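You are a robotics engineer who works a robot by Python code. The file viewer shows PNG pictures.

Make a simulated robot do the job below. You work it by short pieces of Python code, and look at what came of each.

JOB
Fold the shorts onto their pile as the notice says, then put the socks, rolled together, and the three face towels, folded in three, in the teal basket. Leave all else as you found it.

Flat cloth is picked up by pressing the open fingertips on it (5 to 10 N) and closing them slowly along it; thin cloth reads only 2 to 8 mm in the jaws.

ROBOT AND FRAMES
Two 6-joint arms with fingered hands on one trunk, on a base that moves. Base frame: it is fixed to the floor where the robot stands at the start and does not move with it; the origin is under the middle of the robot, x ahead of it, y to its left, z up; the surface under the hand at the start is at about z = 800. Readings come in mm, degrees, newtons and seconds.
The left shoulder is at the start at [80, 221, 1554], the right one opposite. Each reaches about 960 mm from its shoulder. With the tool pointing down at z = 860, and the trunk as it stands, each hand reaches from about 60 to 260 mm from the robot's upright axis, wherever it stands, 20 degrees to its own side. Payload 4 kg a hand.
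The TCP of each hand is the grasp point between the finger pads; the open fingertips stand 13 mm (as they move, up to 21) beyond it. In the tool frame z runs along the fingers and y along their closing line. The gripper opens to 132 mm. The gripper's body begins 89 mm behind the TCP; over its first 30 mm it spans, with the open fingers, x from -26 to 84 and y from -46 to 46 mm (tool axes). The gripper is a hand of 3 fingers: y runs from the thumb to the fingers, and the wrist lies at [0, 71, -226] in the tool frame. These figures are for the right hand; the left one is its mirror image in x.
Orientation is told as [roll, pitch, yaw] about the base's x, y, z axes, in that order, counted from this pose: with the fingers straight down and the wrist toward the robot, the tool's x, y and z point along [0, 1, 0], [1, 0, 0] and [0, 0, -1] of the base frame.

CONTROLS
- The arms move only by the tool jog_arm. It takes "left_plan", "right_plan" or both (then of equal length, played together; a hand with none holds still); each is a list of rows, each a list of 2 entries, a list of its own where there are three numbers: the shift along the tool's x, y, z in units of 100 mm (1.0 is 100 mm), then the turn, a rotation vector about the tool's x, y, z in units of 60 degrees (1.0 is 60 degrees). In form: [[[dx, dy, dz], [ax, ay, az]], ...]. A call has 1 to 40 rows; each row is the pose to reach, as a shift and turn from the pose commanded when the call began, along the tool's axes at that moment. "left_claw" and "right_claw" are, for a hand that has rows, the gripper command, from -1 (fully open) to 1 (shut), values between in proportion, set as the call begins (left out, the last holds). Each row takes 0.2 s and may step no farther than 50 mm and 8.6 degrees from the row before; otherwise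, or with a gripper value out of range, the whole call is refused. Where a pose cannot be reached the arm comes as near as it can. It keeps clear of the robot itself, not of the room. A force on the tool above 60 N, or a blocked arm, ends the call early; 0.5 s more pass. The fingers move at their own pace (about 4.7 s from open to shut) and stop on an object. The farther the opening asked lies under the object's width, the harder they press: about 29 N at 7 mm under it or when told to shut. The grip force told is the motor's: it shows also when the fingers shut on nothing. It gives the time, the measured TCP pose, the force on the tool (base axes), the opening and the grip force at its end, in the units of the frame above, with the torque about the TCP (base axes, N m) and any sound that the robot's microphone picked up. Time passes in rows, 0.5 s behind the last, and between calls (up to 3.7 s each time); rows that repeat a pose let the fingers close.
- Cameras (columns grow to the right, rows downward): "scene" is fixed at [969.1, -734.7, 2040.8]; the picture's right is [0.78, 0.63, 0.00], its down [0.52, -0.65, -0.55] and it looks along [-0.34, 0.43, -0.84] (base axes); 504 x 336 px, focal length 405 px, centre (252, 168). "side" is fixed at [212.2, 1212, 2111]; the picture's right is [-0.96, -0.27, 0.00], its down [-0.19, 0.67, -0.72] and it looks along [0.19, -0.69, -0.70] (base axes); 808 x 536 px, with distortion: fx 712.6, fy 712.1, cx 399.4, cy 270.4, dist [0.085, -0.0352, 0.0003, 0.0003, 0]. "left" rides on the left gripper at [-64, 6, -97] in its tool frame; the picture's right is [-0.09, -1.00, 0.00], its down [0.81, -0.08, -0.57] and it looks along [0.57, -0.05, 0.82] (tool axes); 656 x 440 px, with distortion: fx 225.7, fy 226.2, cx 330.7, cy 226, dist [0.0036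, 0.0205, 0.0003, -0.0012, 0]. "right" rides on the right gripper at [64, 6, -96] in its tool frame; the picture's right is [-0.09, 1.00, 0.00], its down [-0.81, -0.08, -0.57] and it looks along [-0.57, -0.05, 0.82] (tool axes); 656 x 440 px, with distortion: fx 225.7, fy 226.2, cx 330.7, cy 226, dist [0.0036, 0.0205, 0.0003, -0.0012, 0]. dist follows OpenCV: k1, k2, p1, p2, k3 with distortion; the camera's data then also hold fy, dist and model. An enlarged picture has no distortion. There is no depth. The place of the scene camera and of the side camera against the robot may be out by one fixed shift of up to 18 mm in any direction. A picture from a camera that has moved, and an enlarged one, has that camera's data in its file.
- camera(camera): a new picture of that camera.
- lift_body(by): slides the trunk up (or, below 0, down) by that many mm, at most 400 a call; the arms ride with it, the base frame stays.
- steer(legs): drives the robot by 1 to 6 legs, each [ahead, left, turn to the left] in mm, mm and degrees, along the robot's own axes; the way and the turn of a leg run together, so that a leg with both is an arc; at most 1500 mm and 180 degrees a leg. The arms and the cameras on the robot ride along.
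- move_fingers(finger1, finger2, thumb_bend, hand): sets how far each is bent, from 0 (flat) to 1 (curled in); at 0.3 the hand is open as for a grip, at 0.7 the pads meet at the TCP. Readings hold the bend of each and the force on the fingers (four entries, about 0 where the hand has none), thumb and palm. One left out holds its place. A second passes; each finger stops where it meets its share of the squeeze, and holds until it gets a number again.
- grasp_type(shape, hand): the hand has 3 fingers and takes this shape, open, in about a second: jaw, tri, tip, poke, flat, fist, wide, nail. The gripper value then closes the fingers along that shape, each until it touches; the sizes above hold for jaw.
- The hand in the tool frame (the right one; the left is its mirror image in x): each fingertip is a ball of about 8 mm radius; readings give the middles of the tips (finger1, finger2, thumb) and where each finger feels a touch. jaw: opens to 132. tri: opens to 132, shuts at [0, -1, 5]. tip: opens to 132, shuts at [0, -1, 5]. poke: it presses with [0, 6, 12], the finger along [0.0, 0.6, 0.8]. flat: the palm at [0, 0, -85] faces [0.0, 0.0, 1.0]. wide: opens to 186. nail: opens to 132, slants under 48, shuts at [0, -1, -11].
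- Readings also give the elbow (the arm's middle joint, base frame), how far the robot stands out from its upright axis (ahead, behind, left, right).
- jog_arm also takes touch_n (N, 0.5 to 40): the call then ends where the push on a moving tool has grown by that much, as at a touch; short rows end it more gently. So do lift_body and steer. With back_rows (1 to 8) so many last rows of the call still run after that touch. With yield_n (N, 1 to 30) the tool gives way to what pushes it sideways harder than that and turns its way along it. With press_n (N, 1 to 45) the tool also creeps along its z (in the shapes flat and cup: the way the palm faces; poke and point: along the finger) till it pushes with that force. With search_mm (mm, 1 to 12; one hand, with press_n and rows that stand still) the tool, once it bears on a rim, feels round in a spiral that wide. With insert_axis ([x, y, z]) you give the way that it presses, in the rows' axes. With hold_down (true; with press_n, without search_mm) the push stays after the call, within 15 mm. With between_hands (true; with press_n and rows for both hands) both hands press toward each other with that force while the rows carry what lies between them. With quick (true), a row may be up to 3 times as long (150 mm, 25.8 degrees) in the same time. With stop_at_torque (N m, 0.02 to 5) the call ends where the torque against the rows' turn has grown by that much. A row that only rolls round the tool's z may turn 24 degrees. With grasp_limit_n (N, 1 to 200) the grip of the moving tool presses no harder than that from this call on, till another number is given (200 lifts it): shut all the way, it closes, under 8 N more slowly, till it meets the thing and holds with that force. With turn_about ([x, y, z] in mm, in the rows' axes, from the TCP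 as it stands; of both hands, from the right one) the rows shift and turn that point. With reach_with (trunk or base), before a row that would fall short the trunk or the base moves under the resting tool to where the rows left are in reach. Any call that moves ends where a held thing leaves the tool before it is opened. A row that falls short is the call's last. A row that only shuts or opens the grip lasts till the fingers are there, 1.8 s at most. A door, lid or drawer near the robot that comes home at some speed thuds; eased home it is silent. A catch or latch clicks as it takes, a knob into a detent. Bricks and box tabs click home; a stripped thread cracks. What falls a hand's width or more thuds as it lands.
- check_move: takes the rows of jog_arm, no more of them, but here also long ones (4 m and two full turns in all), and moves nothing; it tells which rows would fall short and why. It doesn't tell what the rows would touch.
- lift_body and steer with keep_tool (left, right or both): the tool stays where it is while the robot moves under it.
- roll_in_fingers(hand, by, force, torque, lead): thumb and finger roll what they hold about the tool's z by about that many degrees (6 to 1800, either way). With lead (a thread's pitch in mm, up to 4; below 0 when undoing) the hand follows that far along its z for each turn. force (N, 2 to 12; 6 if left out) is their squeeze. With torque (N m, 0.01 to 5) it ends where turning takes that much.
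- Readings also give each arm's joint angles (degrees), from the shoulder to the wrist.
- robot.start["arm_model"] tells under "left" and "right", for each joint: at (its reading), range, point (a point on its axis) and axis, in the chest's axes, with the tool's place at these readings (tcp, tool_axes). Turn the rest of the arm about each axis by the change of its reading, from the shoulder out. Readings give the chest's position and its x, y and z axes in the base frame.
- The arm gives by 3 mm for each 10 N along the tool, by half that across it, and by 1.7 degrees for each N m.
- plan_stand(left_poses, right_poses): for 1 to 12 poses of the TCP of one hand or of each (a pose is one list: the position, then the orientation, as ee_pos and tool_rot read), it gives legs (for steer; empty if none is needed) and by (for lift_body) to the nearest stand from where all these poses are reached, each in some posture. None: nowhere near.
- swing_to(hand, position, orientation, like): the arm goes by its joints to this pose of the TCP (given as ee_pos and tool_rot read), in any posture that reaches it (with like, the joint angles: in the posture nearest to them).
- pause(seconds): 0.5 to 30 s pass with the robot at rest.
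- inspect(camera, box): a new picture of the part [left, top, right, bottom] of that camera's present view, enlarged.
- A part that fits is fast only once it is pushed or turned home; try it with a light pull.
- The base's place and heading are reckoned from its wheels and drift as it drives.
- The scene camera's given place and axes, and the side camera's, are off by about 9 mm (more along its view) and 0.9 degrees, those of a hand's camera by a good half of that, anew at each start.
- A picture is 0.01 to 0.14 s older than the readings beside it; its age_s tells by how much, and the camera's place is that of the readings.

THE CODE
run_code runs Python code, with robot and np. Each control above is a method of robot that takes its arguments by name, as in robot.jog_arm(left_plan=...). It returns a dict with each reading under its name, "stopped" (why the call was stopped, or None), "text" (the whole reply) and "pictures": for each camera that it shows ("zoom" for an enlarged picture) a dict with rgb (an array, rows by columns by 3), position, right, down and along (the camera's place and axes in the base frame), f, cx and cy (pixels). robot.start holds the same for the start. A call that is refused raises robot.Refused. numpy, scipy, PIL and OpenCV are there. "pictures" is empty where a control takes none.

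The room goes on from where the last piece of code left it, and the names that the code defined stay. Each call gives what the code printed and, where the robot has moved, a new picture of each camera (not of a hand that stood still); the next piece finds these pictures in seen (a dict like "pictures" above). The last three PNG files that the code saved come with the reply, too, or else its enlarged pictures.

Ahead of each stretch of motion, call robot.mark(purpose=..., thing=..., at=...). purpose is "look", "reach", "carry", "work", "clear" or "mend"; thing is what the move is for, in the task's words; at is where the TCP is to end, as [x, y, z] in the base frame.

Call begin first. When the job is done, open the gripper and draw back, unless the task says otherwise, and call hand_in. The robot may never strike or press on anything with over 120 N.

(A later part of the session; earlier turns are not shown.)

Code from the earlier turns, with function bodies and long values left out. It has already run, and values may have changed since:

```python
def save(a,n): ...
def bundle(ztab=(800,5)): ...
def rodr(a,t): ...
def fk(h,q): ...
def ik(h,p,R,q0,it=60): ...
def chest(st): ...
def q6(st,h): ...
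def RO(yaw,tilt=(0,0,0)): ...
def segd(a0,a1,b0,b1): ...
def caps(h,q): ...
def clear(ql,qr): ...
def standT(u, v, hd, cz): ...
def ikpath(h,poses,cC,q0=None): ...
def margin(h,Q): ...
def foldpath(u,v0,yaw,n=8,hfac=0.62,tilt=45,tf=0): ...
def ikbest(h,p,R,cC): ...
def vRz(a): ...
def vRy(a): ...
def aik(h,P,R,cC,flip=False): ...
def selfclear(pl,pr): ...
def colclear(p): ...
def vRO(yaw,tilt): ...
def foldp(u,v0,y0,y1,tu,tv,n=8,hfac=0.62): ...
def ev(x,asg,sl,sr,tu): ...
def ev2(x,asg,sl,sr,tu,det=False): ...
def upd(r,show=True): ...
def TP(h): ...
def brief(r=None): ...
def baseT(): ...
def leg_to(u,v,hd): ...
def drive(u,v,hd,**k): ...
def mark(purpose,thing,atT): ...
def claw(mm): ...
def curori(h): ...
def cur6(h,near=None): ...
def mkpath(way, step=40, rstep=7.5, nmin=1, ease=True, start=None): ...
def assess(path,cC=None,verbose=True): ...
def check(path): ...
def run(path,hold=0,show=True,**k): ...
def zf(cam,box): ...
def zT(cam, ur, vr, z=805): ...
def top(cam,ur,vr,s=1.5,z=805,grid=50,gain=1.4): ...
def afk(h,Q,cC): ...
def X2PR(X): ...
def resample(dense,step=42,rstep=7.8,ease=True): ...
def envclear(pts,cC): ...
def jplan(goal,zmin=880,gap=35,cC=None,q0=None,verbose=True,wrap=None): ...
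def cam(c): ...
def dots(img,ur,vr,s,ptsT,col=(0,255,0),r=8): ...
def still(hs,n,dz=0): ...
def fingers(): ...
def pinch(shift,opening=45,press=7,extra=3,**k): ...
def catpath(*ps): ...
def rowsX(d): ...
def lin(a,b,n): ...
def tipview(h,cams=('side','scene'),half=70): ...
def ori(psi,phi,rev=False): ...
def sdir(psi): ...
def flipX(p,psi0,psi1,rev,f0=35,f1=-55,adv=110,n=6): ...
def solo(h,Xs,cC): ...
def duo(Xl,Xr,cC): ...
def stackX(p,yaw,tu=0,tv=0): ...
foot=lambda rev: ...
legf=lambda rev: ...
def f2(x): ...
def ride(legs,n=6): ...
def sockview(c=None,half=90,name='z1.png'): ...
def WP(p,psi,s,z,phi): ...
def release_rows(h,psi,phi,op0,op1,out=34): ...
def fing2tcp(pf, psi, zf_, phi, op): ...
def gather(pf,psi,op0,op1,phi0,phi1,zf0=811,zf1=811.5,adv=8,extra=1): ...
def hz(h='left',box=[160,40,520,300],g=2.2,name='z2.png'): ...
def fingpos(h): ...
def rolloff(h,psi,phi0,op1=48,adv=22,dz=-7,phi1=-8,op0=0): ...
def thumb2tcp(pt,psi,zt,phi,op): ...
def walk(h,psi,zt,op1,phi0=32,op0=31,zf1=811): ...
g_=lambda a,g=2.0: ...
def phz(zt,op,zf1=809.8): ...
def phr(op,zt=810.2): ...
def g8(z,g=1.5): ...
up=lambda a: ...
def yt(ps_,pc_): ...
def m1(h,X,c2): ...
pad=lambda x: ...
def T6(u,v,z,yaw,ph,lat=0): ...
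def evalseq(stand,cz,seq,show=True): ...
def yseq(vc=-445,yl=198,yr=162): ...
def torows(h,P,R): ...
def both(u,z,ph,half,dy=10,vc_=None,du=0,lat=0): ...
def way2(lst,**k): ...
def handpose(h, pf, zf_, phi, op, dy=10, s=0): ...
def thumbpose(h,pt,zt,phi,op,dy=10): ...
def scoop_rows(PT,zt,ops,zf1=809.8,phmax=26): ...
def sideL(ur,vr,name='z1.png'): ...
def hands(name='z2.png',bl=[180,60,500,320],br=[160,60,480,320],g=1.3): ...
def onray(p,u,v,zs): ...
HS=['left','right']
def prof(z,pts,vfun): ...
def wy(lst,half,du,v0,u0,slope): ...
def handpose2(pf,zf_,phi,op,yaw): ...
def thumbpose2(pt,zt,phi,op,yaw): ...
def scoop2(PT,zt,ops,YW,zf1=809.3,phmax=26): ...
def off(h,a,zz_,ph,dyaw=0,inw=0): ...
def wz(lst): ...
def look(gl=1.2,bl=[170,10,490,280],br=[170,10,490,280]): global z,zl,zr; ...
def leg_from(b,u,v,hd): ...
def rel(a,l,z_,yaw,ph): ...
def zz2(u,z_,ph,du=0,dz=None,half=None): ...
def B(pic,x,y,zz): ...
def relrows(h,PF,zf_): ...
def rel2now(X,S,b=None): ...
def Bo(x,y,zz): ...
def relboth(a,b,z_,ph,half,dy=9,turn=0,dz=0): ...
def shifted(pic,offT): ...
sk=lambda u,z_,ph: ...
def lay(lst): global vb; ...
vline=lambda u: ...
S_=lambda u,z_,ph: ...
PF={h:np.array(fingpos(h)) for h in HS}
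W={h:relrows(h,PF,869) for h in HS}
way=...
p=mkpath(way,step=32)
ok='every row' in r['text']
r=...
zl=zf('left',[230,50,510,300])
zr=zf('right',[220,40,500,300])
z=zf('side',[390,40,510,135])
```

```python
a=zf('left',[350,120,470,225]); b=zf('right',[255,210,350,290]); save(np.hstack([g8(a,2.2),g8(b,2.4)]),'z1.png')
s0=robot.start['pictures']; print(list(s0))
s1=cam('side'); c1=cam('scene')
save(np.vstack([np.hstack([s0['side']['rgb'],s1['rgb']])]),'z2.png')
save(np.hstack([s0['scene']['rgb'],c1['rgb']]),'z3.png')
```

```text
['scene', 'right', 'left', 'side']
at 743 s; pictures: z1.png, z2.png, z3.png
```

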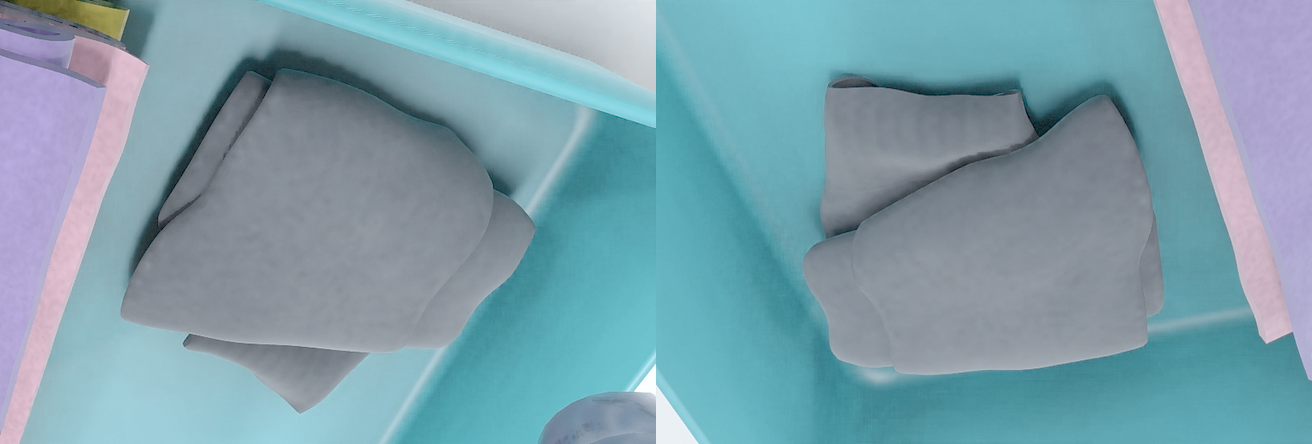

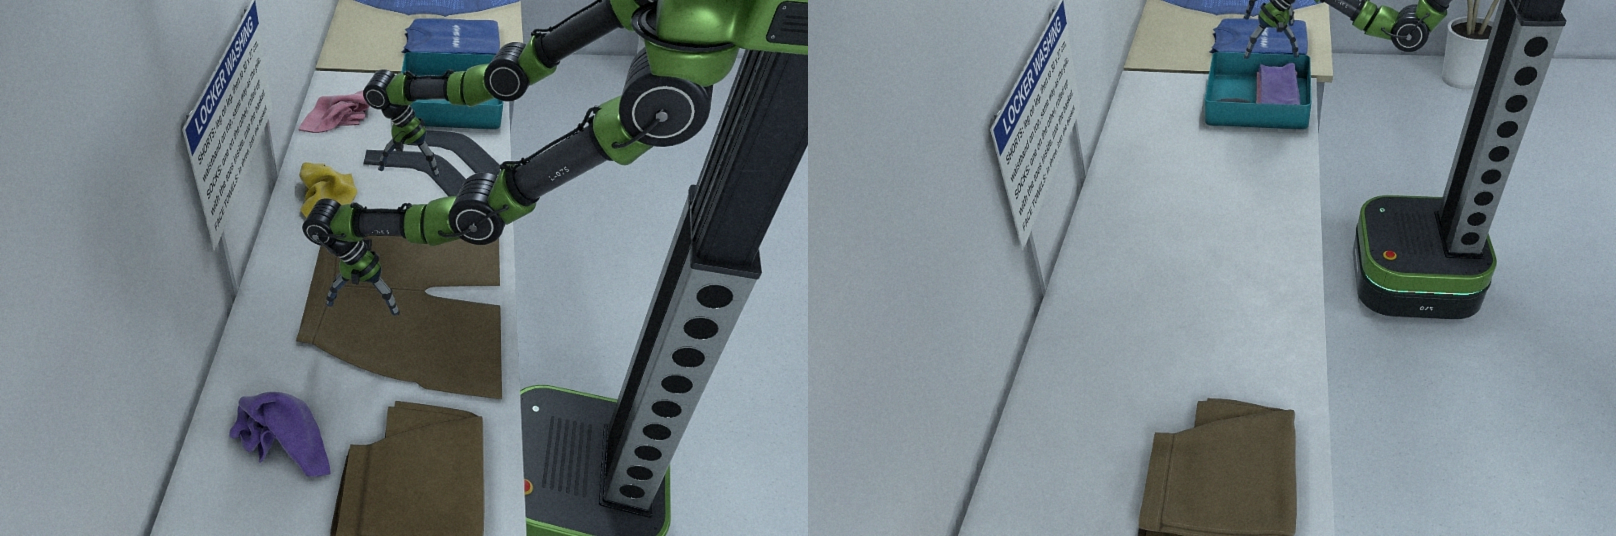

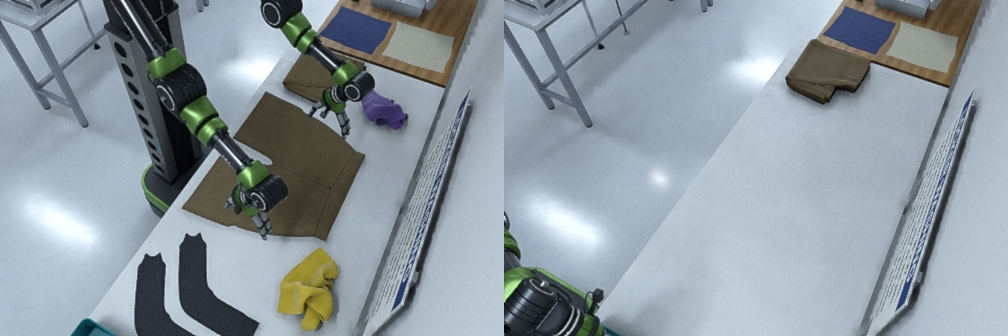

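```python
mark('clear','teal basket',[150,-890,1040])
r=upd(robot.steer(legs=[[-250,0,0]]))
a=zf('side',[315,385,505,536]); b=zf('scene',[270,28,380,112]); z=zf('side',[390,40,510,135])
save(g8(a,1.5),'z1.png'); save(g8(b,1.5),'z2.png'); save(g8(z,1.4),'z3.png')
```

```text
t=746.1 stopped=None
  left T=[ 156.3 -894.7 1039.9] rpy=[  -0.   -0. -171.] F=[-0.8 -0.2 -0.3] open=131.3 gf=0.0 q=[ -15.   22.   92.  -16.  -78. -157.]
  right T=[  162.6 -1134.3  1039.3] rpy=[  0.   0. 170.] F=[-0.   0.3  0.1] open=130.5 gf=0.0 q=[ -11.   22.   92.  -14.  -76. -160.]
  base T=[-487. -992.] hd=-0.7 cz=1495
at 746 s; pictures: scene, right, left, side, z1.png, z2.png, z3.png
```

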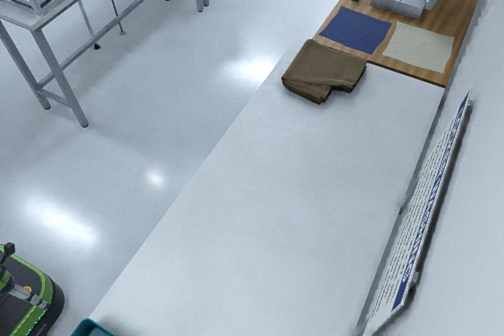

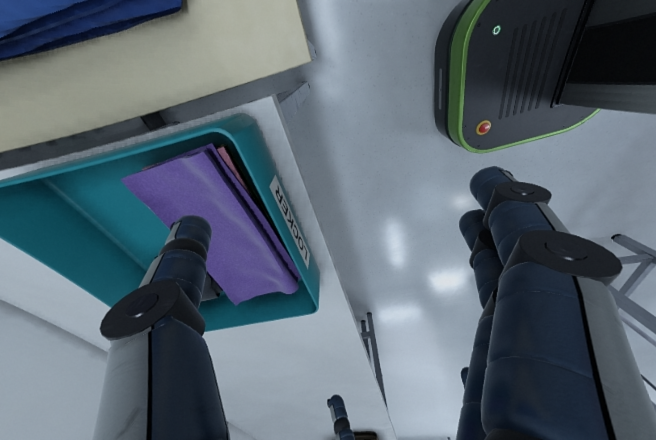

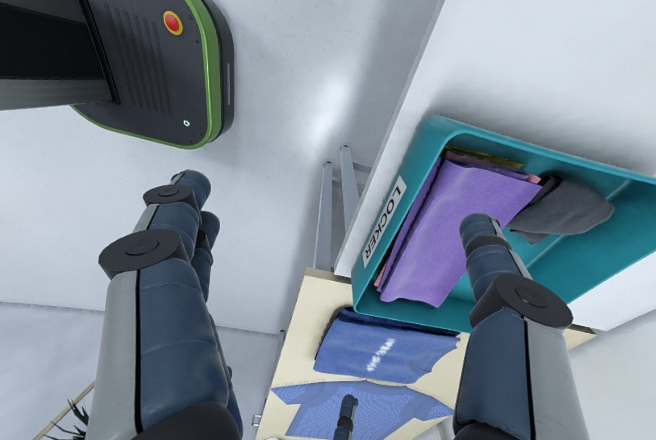

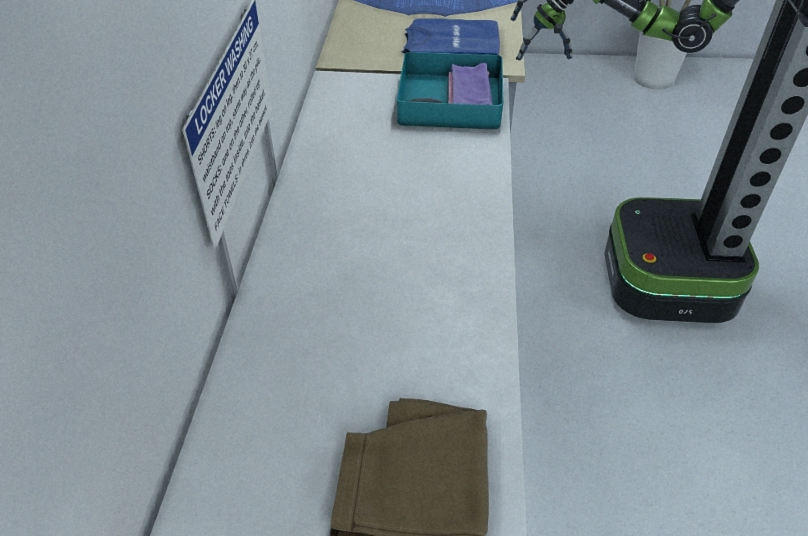

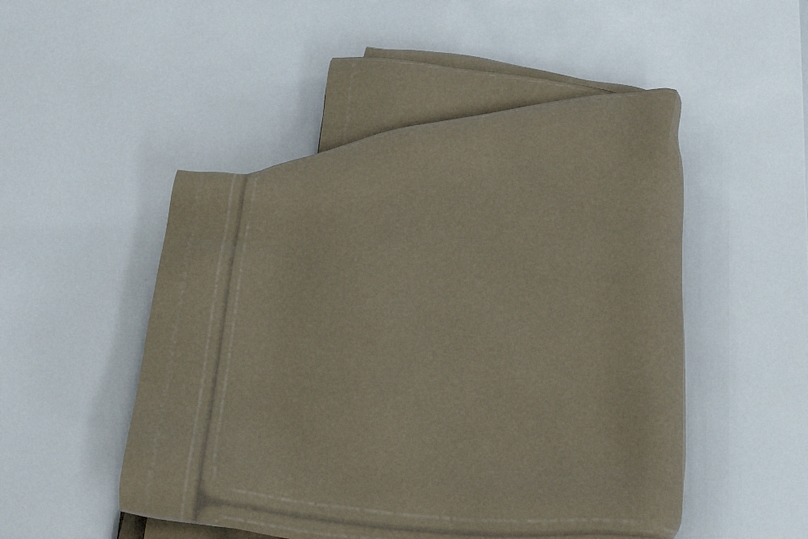

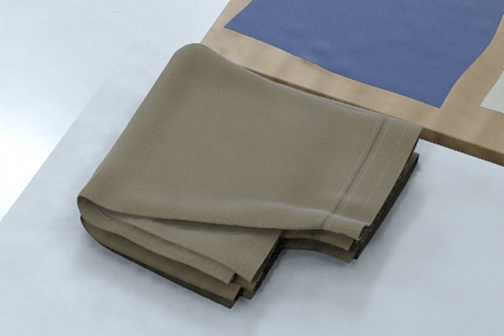

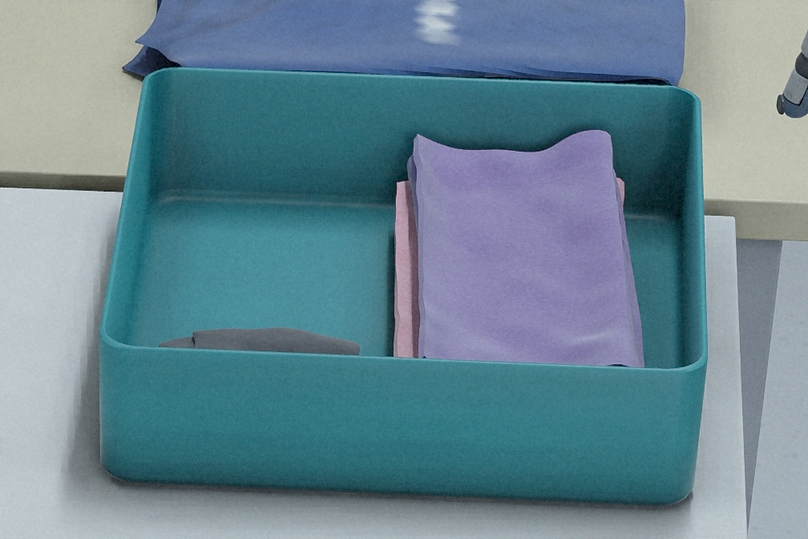

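Request:
hand_in()

```text
Handed in.
```

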